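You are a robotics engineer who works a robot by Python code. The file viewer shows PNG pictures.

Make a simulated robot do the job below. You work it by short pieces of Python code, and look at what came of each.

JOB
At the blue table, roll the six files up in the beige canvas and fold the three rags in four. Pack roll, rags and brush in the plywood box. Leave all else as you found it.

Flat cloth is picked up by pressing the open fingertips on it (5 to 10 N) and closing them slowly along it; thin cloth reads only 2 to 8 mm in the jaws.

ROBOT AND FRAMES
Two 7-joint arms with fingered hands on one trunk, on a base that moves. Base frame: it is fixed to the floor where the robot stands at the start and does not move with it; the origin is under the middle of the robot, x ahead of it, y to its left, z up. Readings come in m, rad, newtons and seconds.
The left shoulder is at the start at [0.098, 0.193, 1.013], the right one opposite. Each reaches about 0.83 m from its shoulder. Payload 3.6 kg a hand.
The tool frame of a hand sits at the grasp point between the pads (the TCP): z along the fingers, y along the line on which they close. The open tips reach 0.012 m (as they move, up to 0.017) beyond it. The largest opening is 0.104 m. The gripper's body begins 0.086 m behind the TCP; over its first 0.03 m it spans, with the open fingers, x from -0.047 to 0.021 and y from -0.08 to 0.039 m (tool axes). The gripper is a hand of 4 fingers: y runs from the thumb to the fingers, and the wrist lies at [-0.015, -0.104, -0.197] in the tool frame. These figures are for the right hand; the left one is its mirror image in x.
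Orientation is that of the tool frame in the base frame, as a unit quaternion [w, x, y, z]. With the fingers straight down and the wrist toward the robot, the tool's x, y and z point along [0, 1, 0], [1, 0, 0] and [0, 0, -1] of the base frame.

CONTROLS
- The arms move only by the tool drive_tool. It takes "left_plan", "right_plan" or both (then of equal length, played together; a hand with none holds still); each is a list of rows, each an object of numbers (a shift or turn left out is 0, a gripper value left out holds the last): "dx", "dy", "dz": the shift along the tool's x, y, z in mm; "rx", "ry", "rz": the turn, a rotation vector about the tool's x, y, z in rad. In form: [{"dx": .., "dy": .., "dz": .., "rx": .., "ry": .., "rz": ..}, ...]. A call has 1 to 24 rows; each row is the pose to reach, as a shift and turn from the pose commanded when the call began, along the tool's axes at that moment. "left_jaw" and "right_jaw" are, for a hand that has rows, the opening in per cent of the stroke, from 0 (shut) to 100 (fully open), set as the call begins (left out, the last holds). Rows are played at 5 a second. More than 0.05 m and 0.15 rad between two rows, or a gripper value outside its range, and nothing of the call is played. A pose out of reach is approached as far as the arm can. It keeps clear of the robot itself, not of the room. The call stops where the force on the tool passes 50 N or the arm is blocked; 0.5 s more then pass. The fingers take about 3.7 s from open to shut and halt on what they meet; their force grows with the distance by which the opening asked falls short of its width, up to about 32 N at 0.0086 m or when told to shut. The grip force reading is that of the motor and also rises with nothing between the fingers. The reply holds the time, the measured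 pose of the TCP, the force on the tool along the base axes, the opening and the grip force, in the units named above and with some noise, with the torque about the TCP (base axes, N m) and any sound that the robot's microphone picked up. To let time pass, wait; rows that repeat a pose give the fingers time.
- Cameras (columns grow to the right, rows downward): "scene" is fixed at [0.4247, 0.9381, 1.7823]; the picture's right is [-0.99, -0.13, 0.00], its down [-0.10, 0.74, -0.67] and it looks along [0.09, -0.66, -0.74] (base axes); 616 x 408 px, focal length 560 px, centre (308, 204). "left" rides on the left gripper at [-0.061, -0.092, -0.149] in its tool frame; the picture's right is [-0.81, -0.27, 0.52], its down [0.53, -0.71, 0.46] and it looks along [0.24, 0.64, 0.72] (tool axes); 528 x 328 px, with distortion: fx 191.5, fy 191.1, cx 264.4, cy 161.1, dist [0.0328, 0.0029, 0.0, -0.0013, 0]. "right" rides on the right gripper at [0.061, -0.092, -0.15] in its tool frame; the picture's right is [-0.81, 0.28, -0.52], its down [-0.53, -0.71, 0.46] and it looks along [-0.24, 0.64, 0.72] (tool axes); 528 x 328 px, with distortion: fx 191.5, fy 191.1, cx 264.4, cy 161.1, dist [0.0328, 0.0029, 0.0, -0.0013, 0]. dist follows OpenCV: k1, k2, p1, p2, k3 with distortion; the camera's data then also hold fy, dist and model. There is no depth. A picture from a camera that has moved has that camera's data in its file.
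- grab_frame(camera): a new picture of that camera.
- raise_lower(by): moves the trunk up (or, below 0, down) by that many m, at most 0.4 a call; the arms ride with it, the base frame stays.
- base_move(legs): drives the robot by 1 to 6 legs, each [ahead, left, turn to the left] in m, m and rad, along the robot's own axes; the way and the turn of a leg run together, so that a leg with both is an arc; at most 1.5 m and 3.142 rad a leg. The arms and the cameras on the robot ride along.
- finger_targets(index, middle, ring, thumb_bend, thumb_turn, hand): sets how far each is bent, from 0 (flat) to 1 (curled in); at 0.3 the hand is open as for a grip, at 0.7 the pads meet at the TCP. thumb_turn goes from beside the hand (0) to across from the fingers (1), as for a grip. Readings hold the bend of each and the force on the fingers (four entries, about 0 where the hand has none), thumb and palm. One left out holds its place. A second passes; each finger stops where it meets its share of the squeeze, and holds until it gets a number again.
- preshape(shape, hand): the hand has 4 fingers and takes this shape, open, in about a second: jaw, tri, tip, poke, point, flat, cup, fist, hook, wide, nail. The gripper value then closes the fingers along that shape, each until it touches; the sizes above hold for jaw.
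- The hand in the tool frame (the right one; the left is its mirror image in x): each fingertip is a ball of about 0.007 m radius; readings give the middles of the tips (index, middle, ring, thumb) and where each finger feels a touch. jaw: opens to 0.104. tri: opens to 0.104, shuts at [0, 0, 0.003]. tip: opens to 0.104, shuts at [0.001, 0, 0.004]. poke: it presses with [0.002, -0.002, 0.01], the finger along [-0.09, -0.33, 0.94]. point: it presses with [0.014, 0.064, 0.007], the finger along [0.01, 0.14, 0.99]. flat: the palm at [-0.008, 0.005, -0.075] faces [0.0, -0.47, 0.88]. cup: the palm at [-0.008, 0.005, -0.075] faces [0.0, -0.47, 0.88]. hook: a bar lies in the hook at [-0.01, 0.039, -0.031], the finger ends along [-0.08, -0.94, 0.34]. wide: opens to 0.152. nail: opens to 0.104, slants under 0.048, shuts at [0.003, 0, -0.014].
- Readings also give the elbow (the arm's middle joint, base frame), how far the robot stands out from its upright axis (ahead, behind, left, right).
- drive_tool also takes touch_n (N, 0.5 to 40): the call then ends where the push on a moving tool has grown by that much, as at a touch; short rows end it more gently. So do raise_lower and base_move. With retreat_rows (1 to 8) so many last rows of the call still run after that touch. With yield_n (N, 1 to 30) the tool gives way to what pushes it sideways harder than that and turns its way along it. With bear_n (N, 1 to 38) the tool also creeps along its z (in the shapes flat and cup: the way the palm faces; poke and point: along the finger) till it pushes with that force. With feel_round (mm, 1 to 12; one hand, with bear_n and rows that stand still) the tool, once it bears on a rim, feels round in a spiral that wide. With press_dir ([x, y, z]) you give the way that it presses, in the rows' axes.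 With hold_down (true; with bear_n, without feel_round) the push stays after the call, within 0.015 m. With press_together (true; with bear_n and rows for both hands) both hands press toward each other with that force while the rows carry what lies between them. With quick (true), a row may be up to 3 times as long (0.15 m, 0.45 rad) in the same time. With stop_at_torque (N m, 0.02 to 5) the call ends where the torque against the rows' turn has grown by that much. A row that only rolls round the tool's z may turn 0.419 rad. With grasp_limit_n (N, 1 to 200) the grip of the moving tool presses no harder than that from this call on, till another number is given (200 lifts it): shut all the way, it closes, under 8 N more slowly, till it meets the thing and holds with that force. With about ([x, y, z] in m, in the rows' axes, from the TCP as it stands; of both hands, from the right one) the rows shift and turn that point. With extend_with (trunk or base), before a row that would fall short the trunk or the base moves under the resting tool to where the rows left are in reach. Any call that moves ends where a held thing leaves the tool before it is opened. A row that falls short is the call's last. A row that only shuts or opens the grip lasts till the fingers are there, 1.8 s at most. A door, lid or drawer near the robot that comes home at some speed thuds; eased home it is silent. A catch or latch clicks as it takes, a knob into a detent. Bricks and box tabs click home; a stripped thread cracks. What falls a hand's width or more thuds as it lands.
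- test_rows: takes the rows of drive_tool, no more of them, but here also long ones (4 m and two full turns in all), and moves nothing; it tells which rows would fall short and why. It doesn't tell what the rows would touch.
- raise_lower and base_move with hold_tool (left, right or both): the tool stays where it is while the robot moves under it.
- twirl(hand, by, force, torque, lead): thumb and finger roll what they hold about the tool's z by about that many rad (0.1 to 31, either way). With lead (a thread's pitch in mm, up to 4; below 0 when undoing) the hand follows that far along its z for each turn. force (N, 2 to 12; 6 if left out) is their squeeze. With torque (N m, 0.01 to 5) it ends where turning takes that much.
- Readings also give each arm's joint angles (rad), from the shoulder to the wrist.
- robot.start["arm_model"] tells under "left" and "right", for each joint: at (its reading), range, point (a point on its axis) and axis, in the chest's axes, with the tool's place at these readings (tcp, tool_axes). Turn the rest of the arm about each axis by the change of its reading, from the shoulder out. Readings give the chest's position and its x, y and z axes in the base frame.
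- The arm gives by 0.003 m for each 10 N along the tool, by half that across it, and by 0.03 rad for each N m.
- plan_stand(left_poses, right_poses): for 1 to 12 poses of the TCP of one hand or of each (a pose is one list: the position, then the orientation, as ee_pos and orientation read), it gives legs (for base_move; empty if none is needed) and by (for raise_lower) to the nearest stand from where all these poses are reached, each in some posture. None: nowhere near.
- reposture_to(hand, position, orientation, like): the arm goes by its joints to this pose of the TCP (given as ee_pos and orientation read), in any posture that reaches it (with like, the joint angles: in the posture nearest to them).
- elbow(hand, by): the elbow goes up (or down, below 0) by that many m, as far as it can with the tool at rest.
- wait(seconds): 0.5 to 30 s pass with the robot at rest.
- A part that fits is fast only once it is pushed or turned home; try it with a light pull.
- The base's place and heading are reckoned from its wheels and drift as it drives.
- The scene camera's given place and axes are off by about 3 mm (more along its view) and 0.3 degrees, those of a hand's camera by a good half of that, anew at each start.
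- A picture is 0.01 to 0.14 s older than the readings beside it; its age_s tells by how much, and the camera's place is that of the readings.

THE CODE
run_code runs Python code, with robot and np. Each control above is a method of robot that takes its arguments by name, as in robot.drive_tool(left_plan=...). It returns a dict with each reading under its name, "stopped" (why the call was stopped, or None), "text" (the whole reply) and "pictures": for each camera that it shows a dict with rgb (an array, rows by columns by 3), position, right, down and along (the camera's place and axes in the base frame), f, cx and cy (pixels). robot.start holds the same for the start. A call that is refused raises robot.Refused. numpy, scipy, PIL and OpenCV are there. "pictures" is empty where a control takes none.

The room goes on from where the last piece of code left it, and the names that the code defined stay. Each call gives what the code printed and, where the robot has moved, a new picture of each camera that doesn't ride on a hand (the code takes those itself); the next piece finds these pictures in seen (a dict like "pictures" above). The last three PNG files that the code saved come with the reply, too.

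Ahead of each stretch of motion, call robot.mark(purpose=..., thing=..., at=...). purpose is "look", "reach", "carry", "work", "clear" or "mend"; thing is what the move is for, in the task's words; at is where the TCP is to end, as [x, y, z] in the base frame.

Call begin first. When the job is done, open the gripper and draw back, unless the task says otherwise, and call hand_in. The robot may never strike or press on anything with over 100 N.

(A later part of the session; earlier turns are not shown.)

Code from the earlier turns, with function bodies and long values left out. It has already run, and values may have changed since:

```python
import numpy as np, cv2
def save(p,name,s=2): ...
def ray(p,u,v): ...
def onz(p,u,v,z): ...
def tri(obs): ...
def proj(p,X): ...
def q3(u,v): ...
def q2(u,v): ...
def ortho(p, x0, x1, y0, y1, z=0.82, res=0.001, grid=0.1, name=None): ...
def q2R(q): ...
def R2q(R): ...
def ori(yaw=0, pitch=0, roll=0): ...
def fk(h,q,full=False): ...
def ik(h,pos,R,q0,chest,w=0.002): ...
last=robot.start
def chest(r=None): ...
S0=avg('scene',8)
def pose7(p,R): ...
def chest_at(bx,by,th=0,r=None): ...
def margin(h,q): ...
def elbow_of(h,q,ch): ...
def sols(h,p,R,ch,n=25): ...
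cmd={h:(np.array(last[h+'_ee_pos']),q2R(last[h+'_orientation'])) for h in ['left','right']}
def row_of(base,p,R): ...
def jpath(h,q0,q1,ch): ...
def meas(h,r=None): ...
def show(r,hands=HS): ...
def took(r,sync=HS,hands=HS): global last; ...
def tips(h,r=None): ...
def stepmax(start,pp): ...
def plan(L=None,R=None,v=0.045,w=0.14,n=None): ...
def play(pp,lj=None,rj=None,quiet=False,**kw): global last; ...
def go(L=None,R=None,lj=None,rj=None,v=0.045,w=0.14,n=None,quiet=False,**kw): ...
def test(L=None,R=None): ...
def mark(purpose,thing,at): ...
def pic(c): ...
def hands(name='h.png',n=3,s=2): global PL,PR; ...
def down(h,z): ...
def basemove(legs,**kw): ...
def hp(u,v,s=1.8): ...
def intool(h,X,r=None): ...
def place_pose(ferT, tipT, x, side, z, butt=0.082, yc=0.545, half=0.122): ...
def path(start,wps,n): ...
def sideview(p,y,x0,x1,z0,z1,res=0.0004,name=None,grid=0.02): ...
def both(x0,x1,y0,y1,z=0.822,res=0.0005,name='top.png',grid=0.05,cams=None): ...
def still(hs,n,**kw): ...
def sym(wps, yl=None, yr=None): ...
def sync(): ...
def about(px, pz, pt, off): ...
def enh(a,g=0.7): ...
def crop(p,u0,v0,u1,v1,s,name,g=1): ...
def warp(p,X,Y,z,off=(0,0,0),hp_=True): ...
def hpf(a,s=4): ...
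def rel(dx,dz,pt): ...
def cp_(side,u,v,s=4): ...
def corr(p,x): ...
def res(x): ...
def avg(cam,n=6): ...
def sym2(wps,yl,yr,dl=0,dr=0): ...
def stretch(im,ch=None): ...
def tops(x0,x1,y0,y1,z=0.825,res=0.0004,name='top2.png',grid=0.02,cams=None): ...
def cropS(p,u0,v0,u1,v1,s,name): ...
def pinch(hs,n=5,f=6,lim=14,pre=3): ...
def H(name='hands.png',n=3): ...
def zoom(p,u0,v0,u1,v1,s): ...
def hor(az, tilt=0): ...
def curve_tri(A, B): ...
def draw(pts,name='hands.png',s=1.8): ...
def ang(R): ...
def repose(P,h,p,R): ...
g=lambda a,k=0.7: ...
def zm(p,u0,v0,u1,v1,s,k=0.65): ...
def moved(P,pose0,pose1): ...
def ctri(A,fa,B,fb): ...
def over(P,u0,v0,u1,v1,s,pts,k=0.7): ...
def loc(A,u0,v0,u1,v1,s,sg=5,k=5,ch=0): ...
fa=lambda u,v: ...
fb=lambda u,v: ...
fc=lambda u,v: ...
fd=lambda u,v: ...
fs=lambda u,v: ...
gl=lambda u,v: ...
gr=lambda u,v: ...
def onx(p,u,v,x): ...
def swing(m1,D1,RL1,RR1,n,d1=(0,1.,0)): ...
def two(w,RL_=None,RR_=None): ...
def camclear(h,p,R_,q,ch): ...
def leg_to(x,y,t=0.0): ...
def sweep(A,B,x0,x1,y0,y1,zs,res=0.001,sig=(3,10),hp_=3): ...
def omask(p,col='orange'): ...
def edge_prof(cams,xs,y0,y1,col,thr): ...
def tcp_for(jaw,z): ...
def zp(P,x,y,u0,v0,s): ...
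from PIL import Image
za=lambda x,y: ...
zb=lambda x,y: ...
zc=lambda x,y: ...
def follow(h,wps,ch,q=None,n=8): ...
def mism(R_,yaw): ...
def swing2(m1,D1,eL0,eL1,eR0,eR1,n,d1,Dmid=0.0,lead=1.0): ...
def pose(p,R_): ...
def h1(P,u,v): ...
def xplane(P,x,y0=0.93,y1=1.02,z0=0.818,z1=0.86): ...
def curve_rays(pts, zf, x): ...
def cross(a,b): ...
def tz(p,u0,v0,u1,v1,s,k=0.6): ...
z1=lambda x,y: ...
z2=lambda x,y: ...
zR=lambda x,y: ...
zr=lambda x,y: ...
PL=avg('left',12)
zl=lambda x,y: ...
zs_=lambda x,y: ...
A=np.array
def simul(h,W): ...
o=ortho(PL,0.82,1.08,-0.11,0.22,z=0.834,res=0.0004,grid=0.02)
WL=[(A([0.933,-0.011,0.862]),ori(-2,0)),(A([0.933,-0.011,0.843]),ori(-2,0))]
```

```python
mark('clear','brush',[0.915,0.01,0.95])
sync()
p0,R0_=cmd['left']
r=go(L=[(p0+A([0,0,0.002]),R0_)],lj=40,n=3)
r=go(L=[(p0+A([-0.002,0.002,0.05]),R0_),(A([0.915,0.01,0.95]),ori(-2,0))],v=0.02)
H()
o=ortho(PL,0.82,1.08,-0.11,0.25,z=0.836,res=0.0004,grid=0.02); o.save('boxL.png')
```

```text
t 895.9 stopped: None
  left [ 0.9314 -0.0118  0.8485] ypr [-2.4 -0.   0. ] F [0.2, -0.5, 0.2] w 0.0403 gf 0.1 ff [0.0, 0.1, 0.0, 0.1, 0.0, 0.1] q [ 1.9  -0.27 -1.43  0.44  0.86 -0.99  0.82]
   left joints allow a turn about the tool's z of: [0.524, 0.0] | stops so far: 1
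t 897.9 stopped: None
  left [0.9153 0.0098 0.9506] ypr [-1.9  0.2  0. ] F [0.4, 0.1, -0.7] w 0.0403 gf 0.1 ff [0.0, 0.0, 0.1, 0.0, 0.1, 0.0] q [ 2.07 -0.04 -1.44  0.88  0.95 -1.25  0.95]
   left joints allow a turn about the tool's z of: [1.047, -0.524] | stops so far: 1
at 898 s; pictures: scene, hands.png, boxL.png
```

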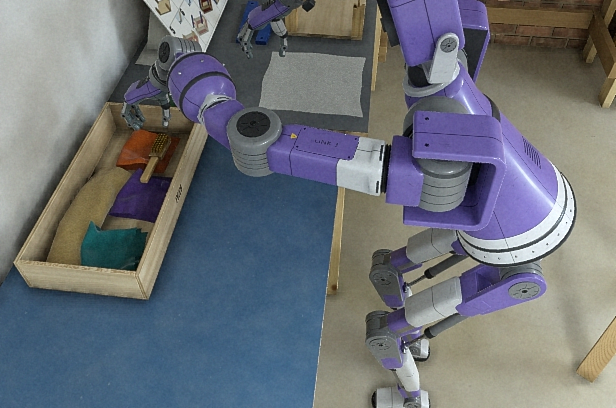

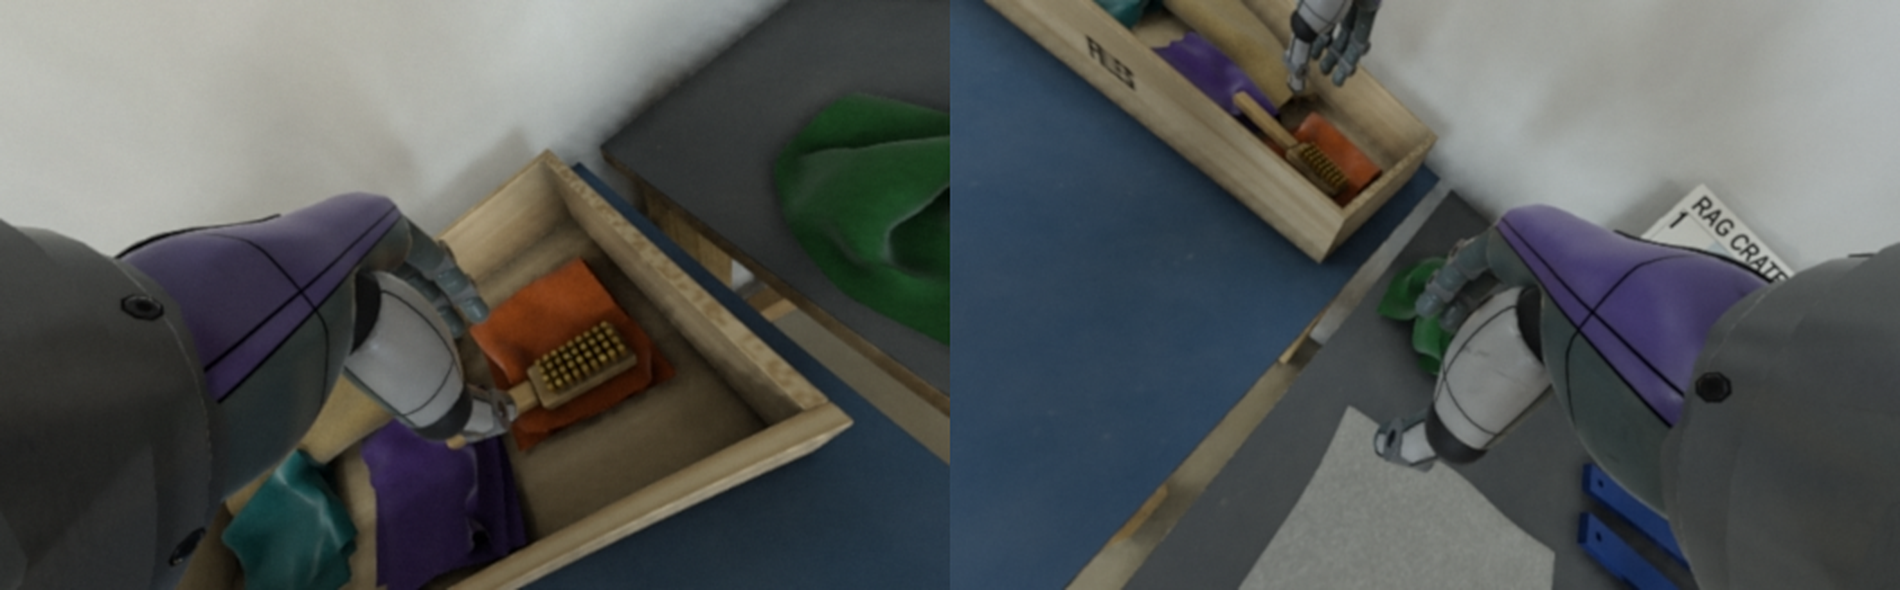

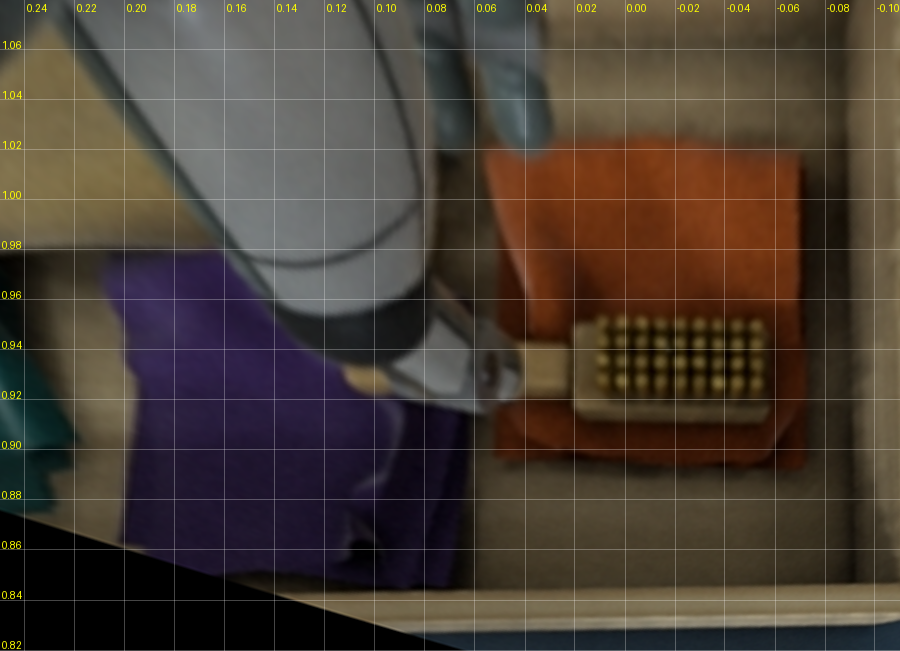

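```python
WL=[(A([0.85,0.12,0.99]),ori(-2,0)),(A([0.72,0.31,1.02]),ori(-8,0))]
WR=[(A([0.69,-0.21,1.02]),ori(10,0))]
test(L=WL,R=WR)
mark('clear','plywood box',[0.72,0.31,1.02])
r=go(L=WL,R=WR,lj=100,rj=100,v=0.035)
S=avg('scene',10)
Sx=dict(S); Sx['position']=np.array(S['position'])+np.array([0.002,0.016,0])
a=np.hstack([np.array(Image.fromarray(np.asarray(x['rgb']).astype(np.uint8)).resize((985,652),Image.BICUBIC)) for x in (S0,S)])
Image.fromarray(a).save('cmp.png')
o=ortho(Sx,0.80,1.10,-0.14,0.42,z=0.836,res=0.0004,grid=0.05); o.save('boxS.png')
H()
```

```text
every row is in reach
t 900.8 stopped: None
  left [0.7186 0.3082 1.0219] ypr [-7.9  0.2  0. ] F [0.5, -0.4, -0.1] w 0.0977 gf 0.0 ff [0.0, 0.0, 0.1, 0.0, 0.1, 0.0] q [ 2.08  1.18 -1.23  2.18  1.25 -1.41  0.87]
  right [ 0.6897 -0.2097  1.0199] ypr [9.9 0.3 0.2] F [0.3, 0.1, -0.6] w 0.0984 gf 0.1 ff [0.0, 0.1, 0.1, 0.0, 0.1, 0.0] q [ 2.16  1.46 -1.33  2.18  1.4  -1.25  0.59]
   left joints allow a turn about the tool's z of: [3.491, -2.443] | right joints allow a turn about the tool's z of: [2.618, -3.316] | stops so far: 1
at 905 s; pictures: scene, cmp.png, boxS.png, hands.png
```

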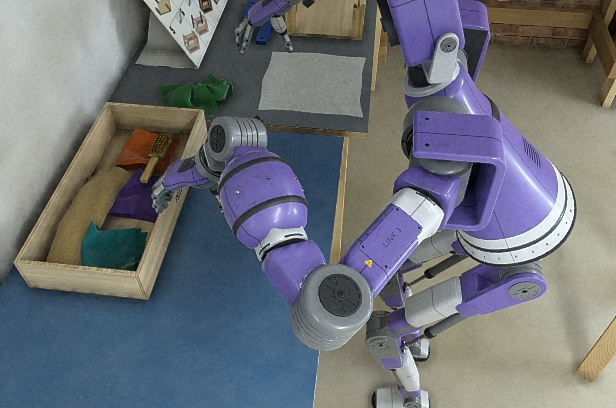

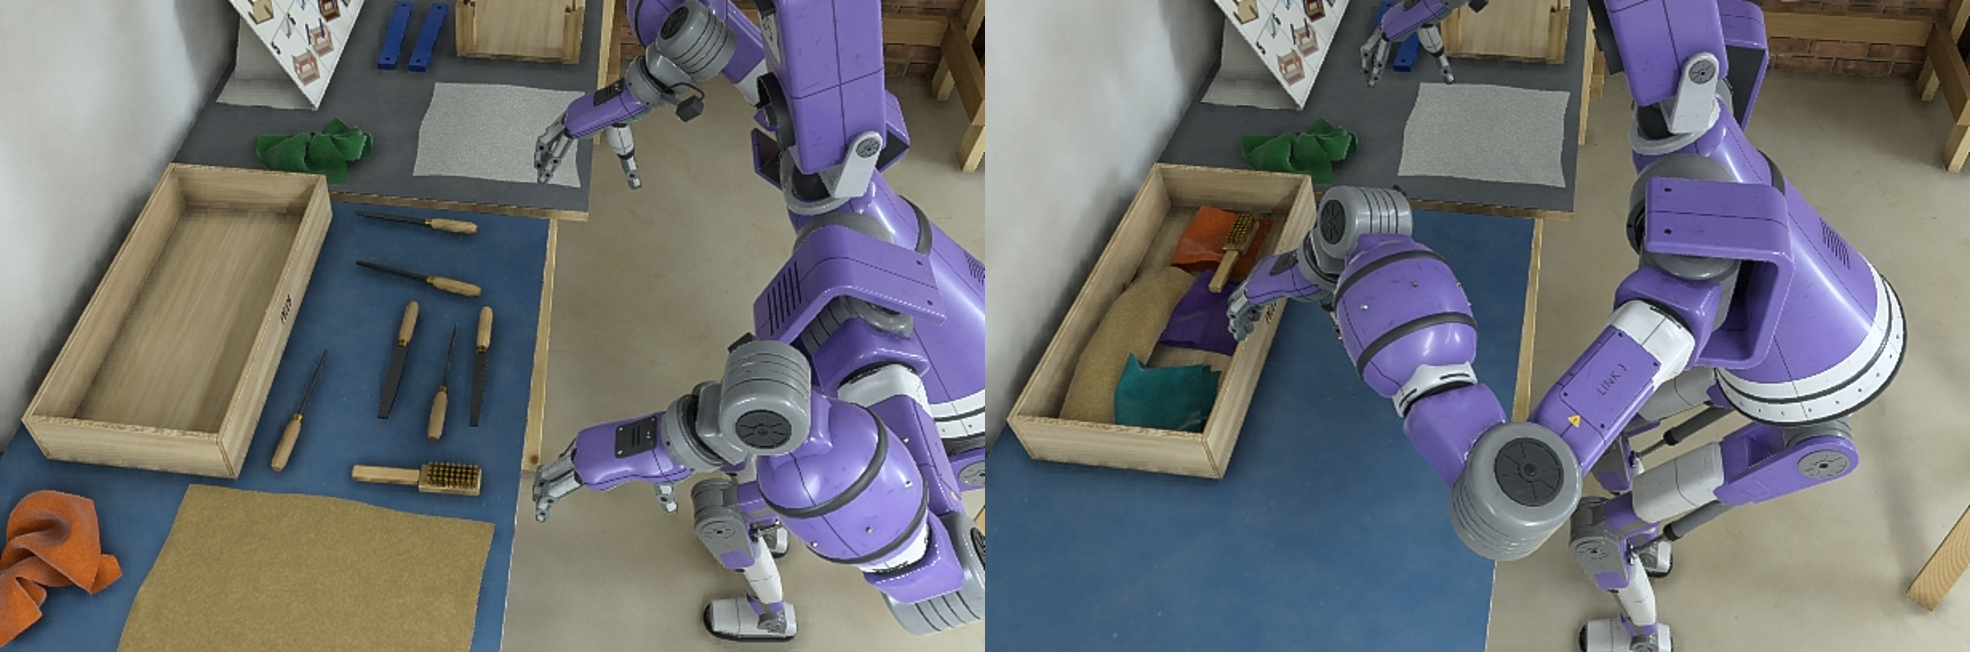

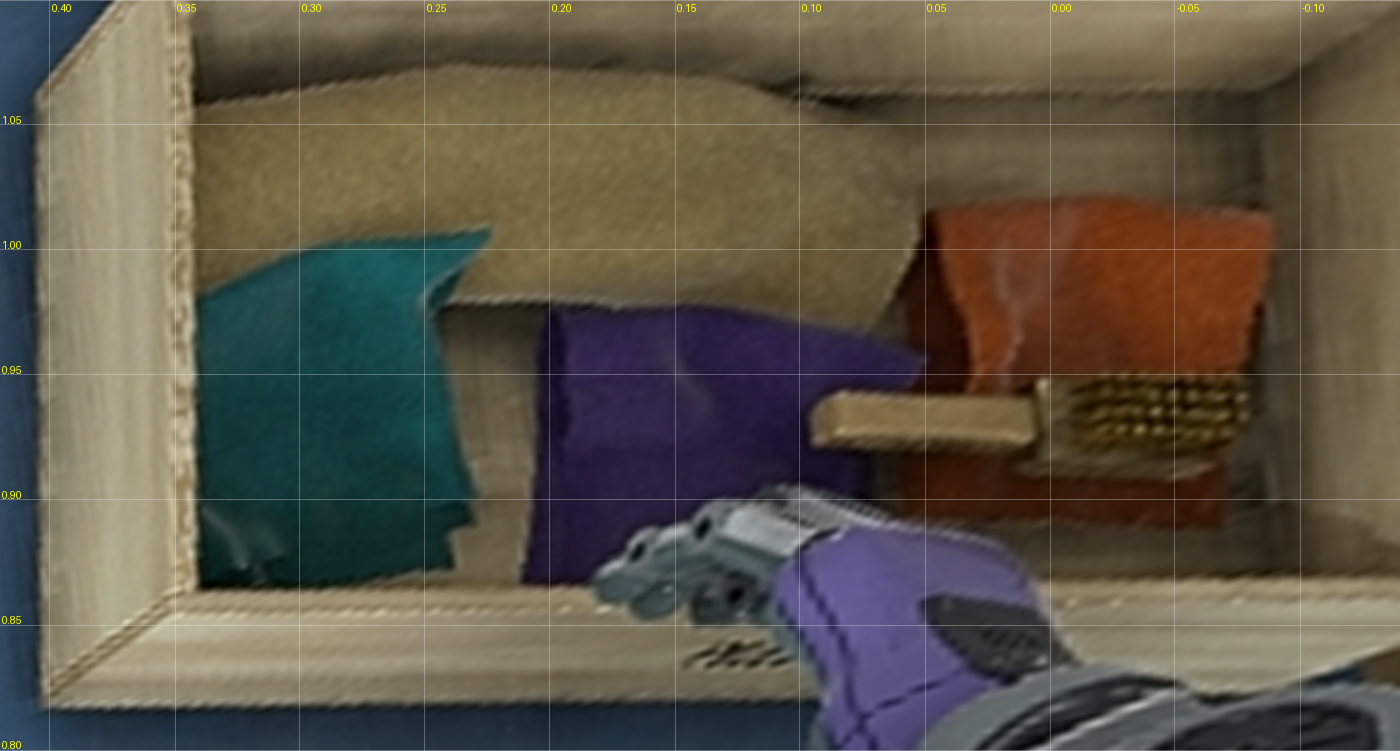

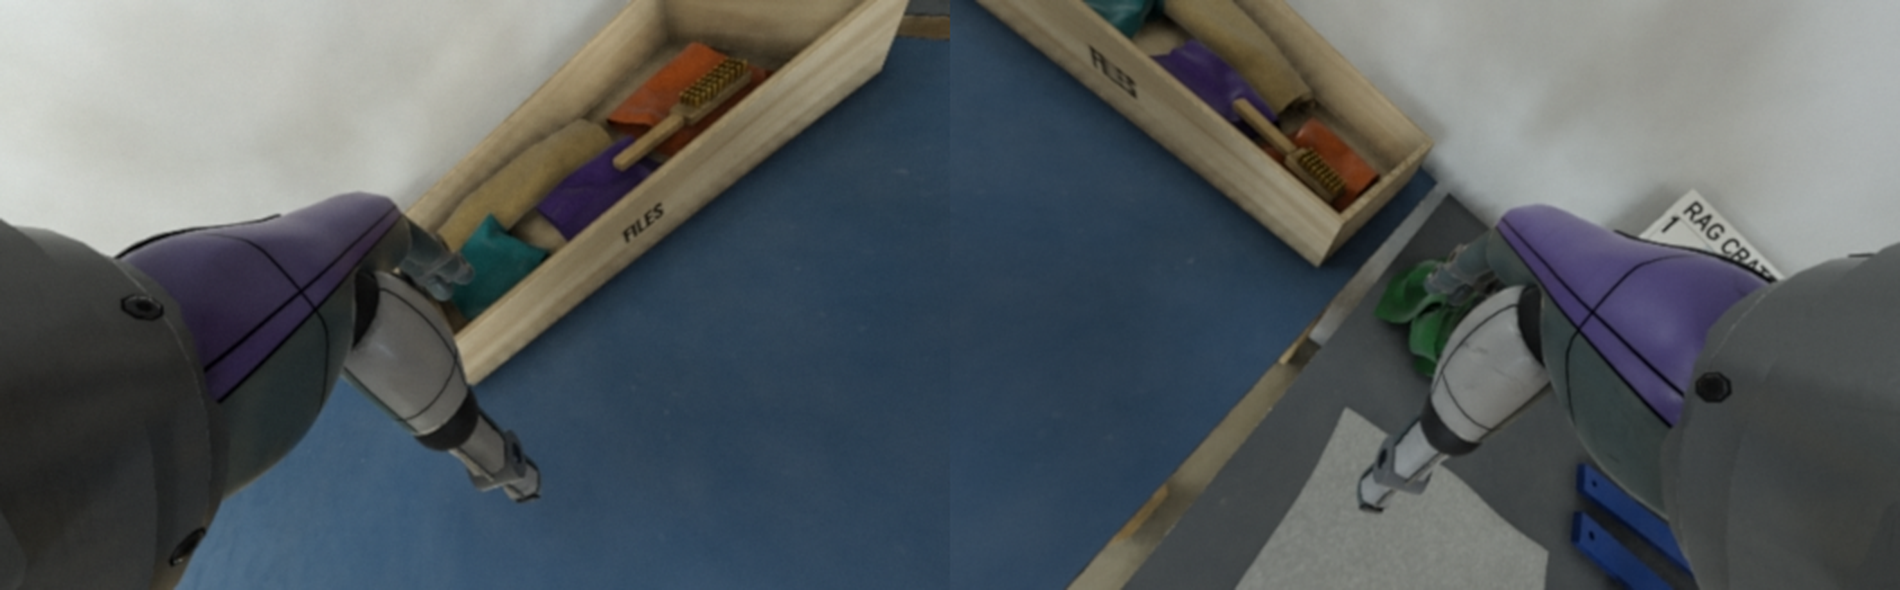

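```python
PL=avg('left',12); PR=avg('right',12)
a=zm(PL,230,0,460,190,4,0.75); b=zm(PR,60,0,290,150,4,0.75)
Image.fromarray(np.asarray(a).astype(np.uint8)).save('zl.png'); Image.fromarray(np.asarray(b).astype(np.uint8)).save('zr.png')
print(last['left_ft_force'],last['right_ft_force'],last['stops so far'])
```

```text
[0.5, -0.4, -0.1] [0.3, 0.1, -0.6] 1
at 910 s; pictures: zl.png, zr.png
```

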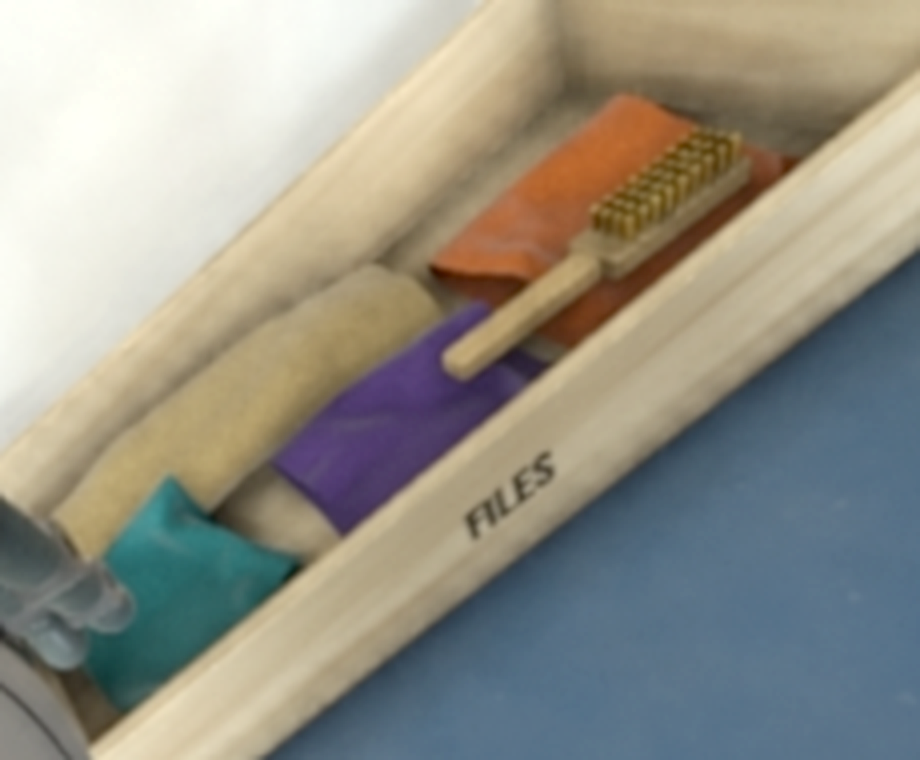

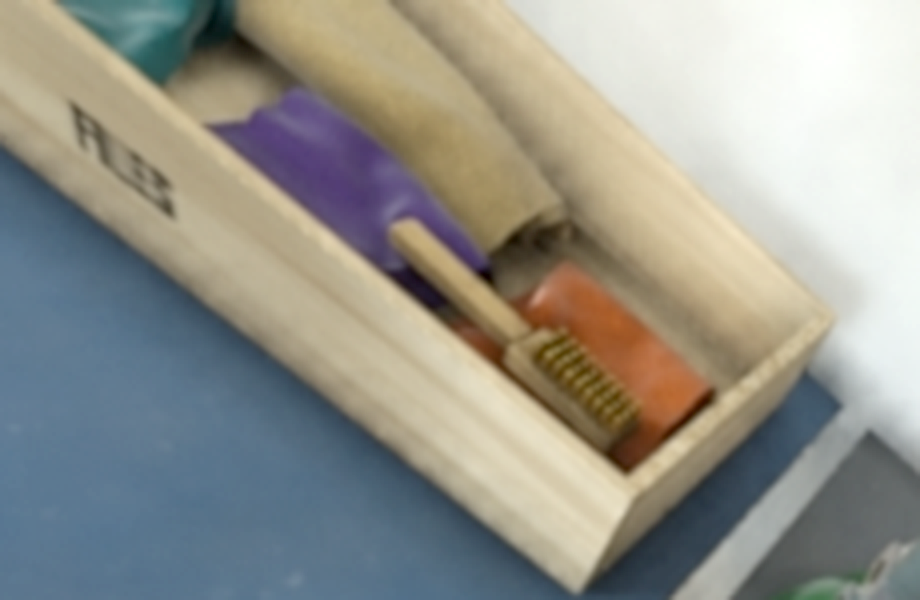

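Request:
hand_in()

```text
Handed in.
```

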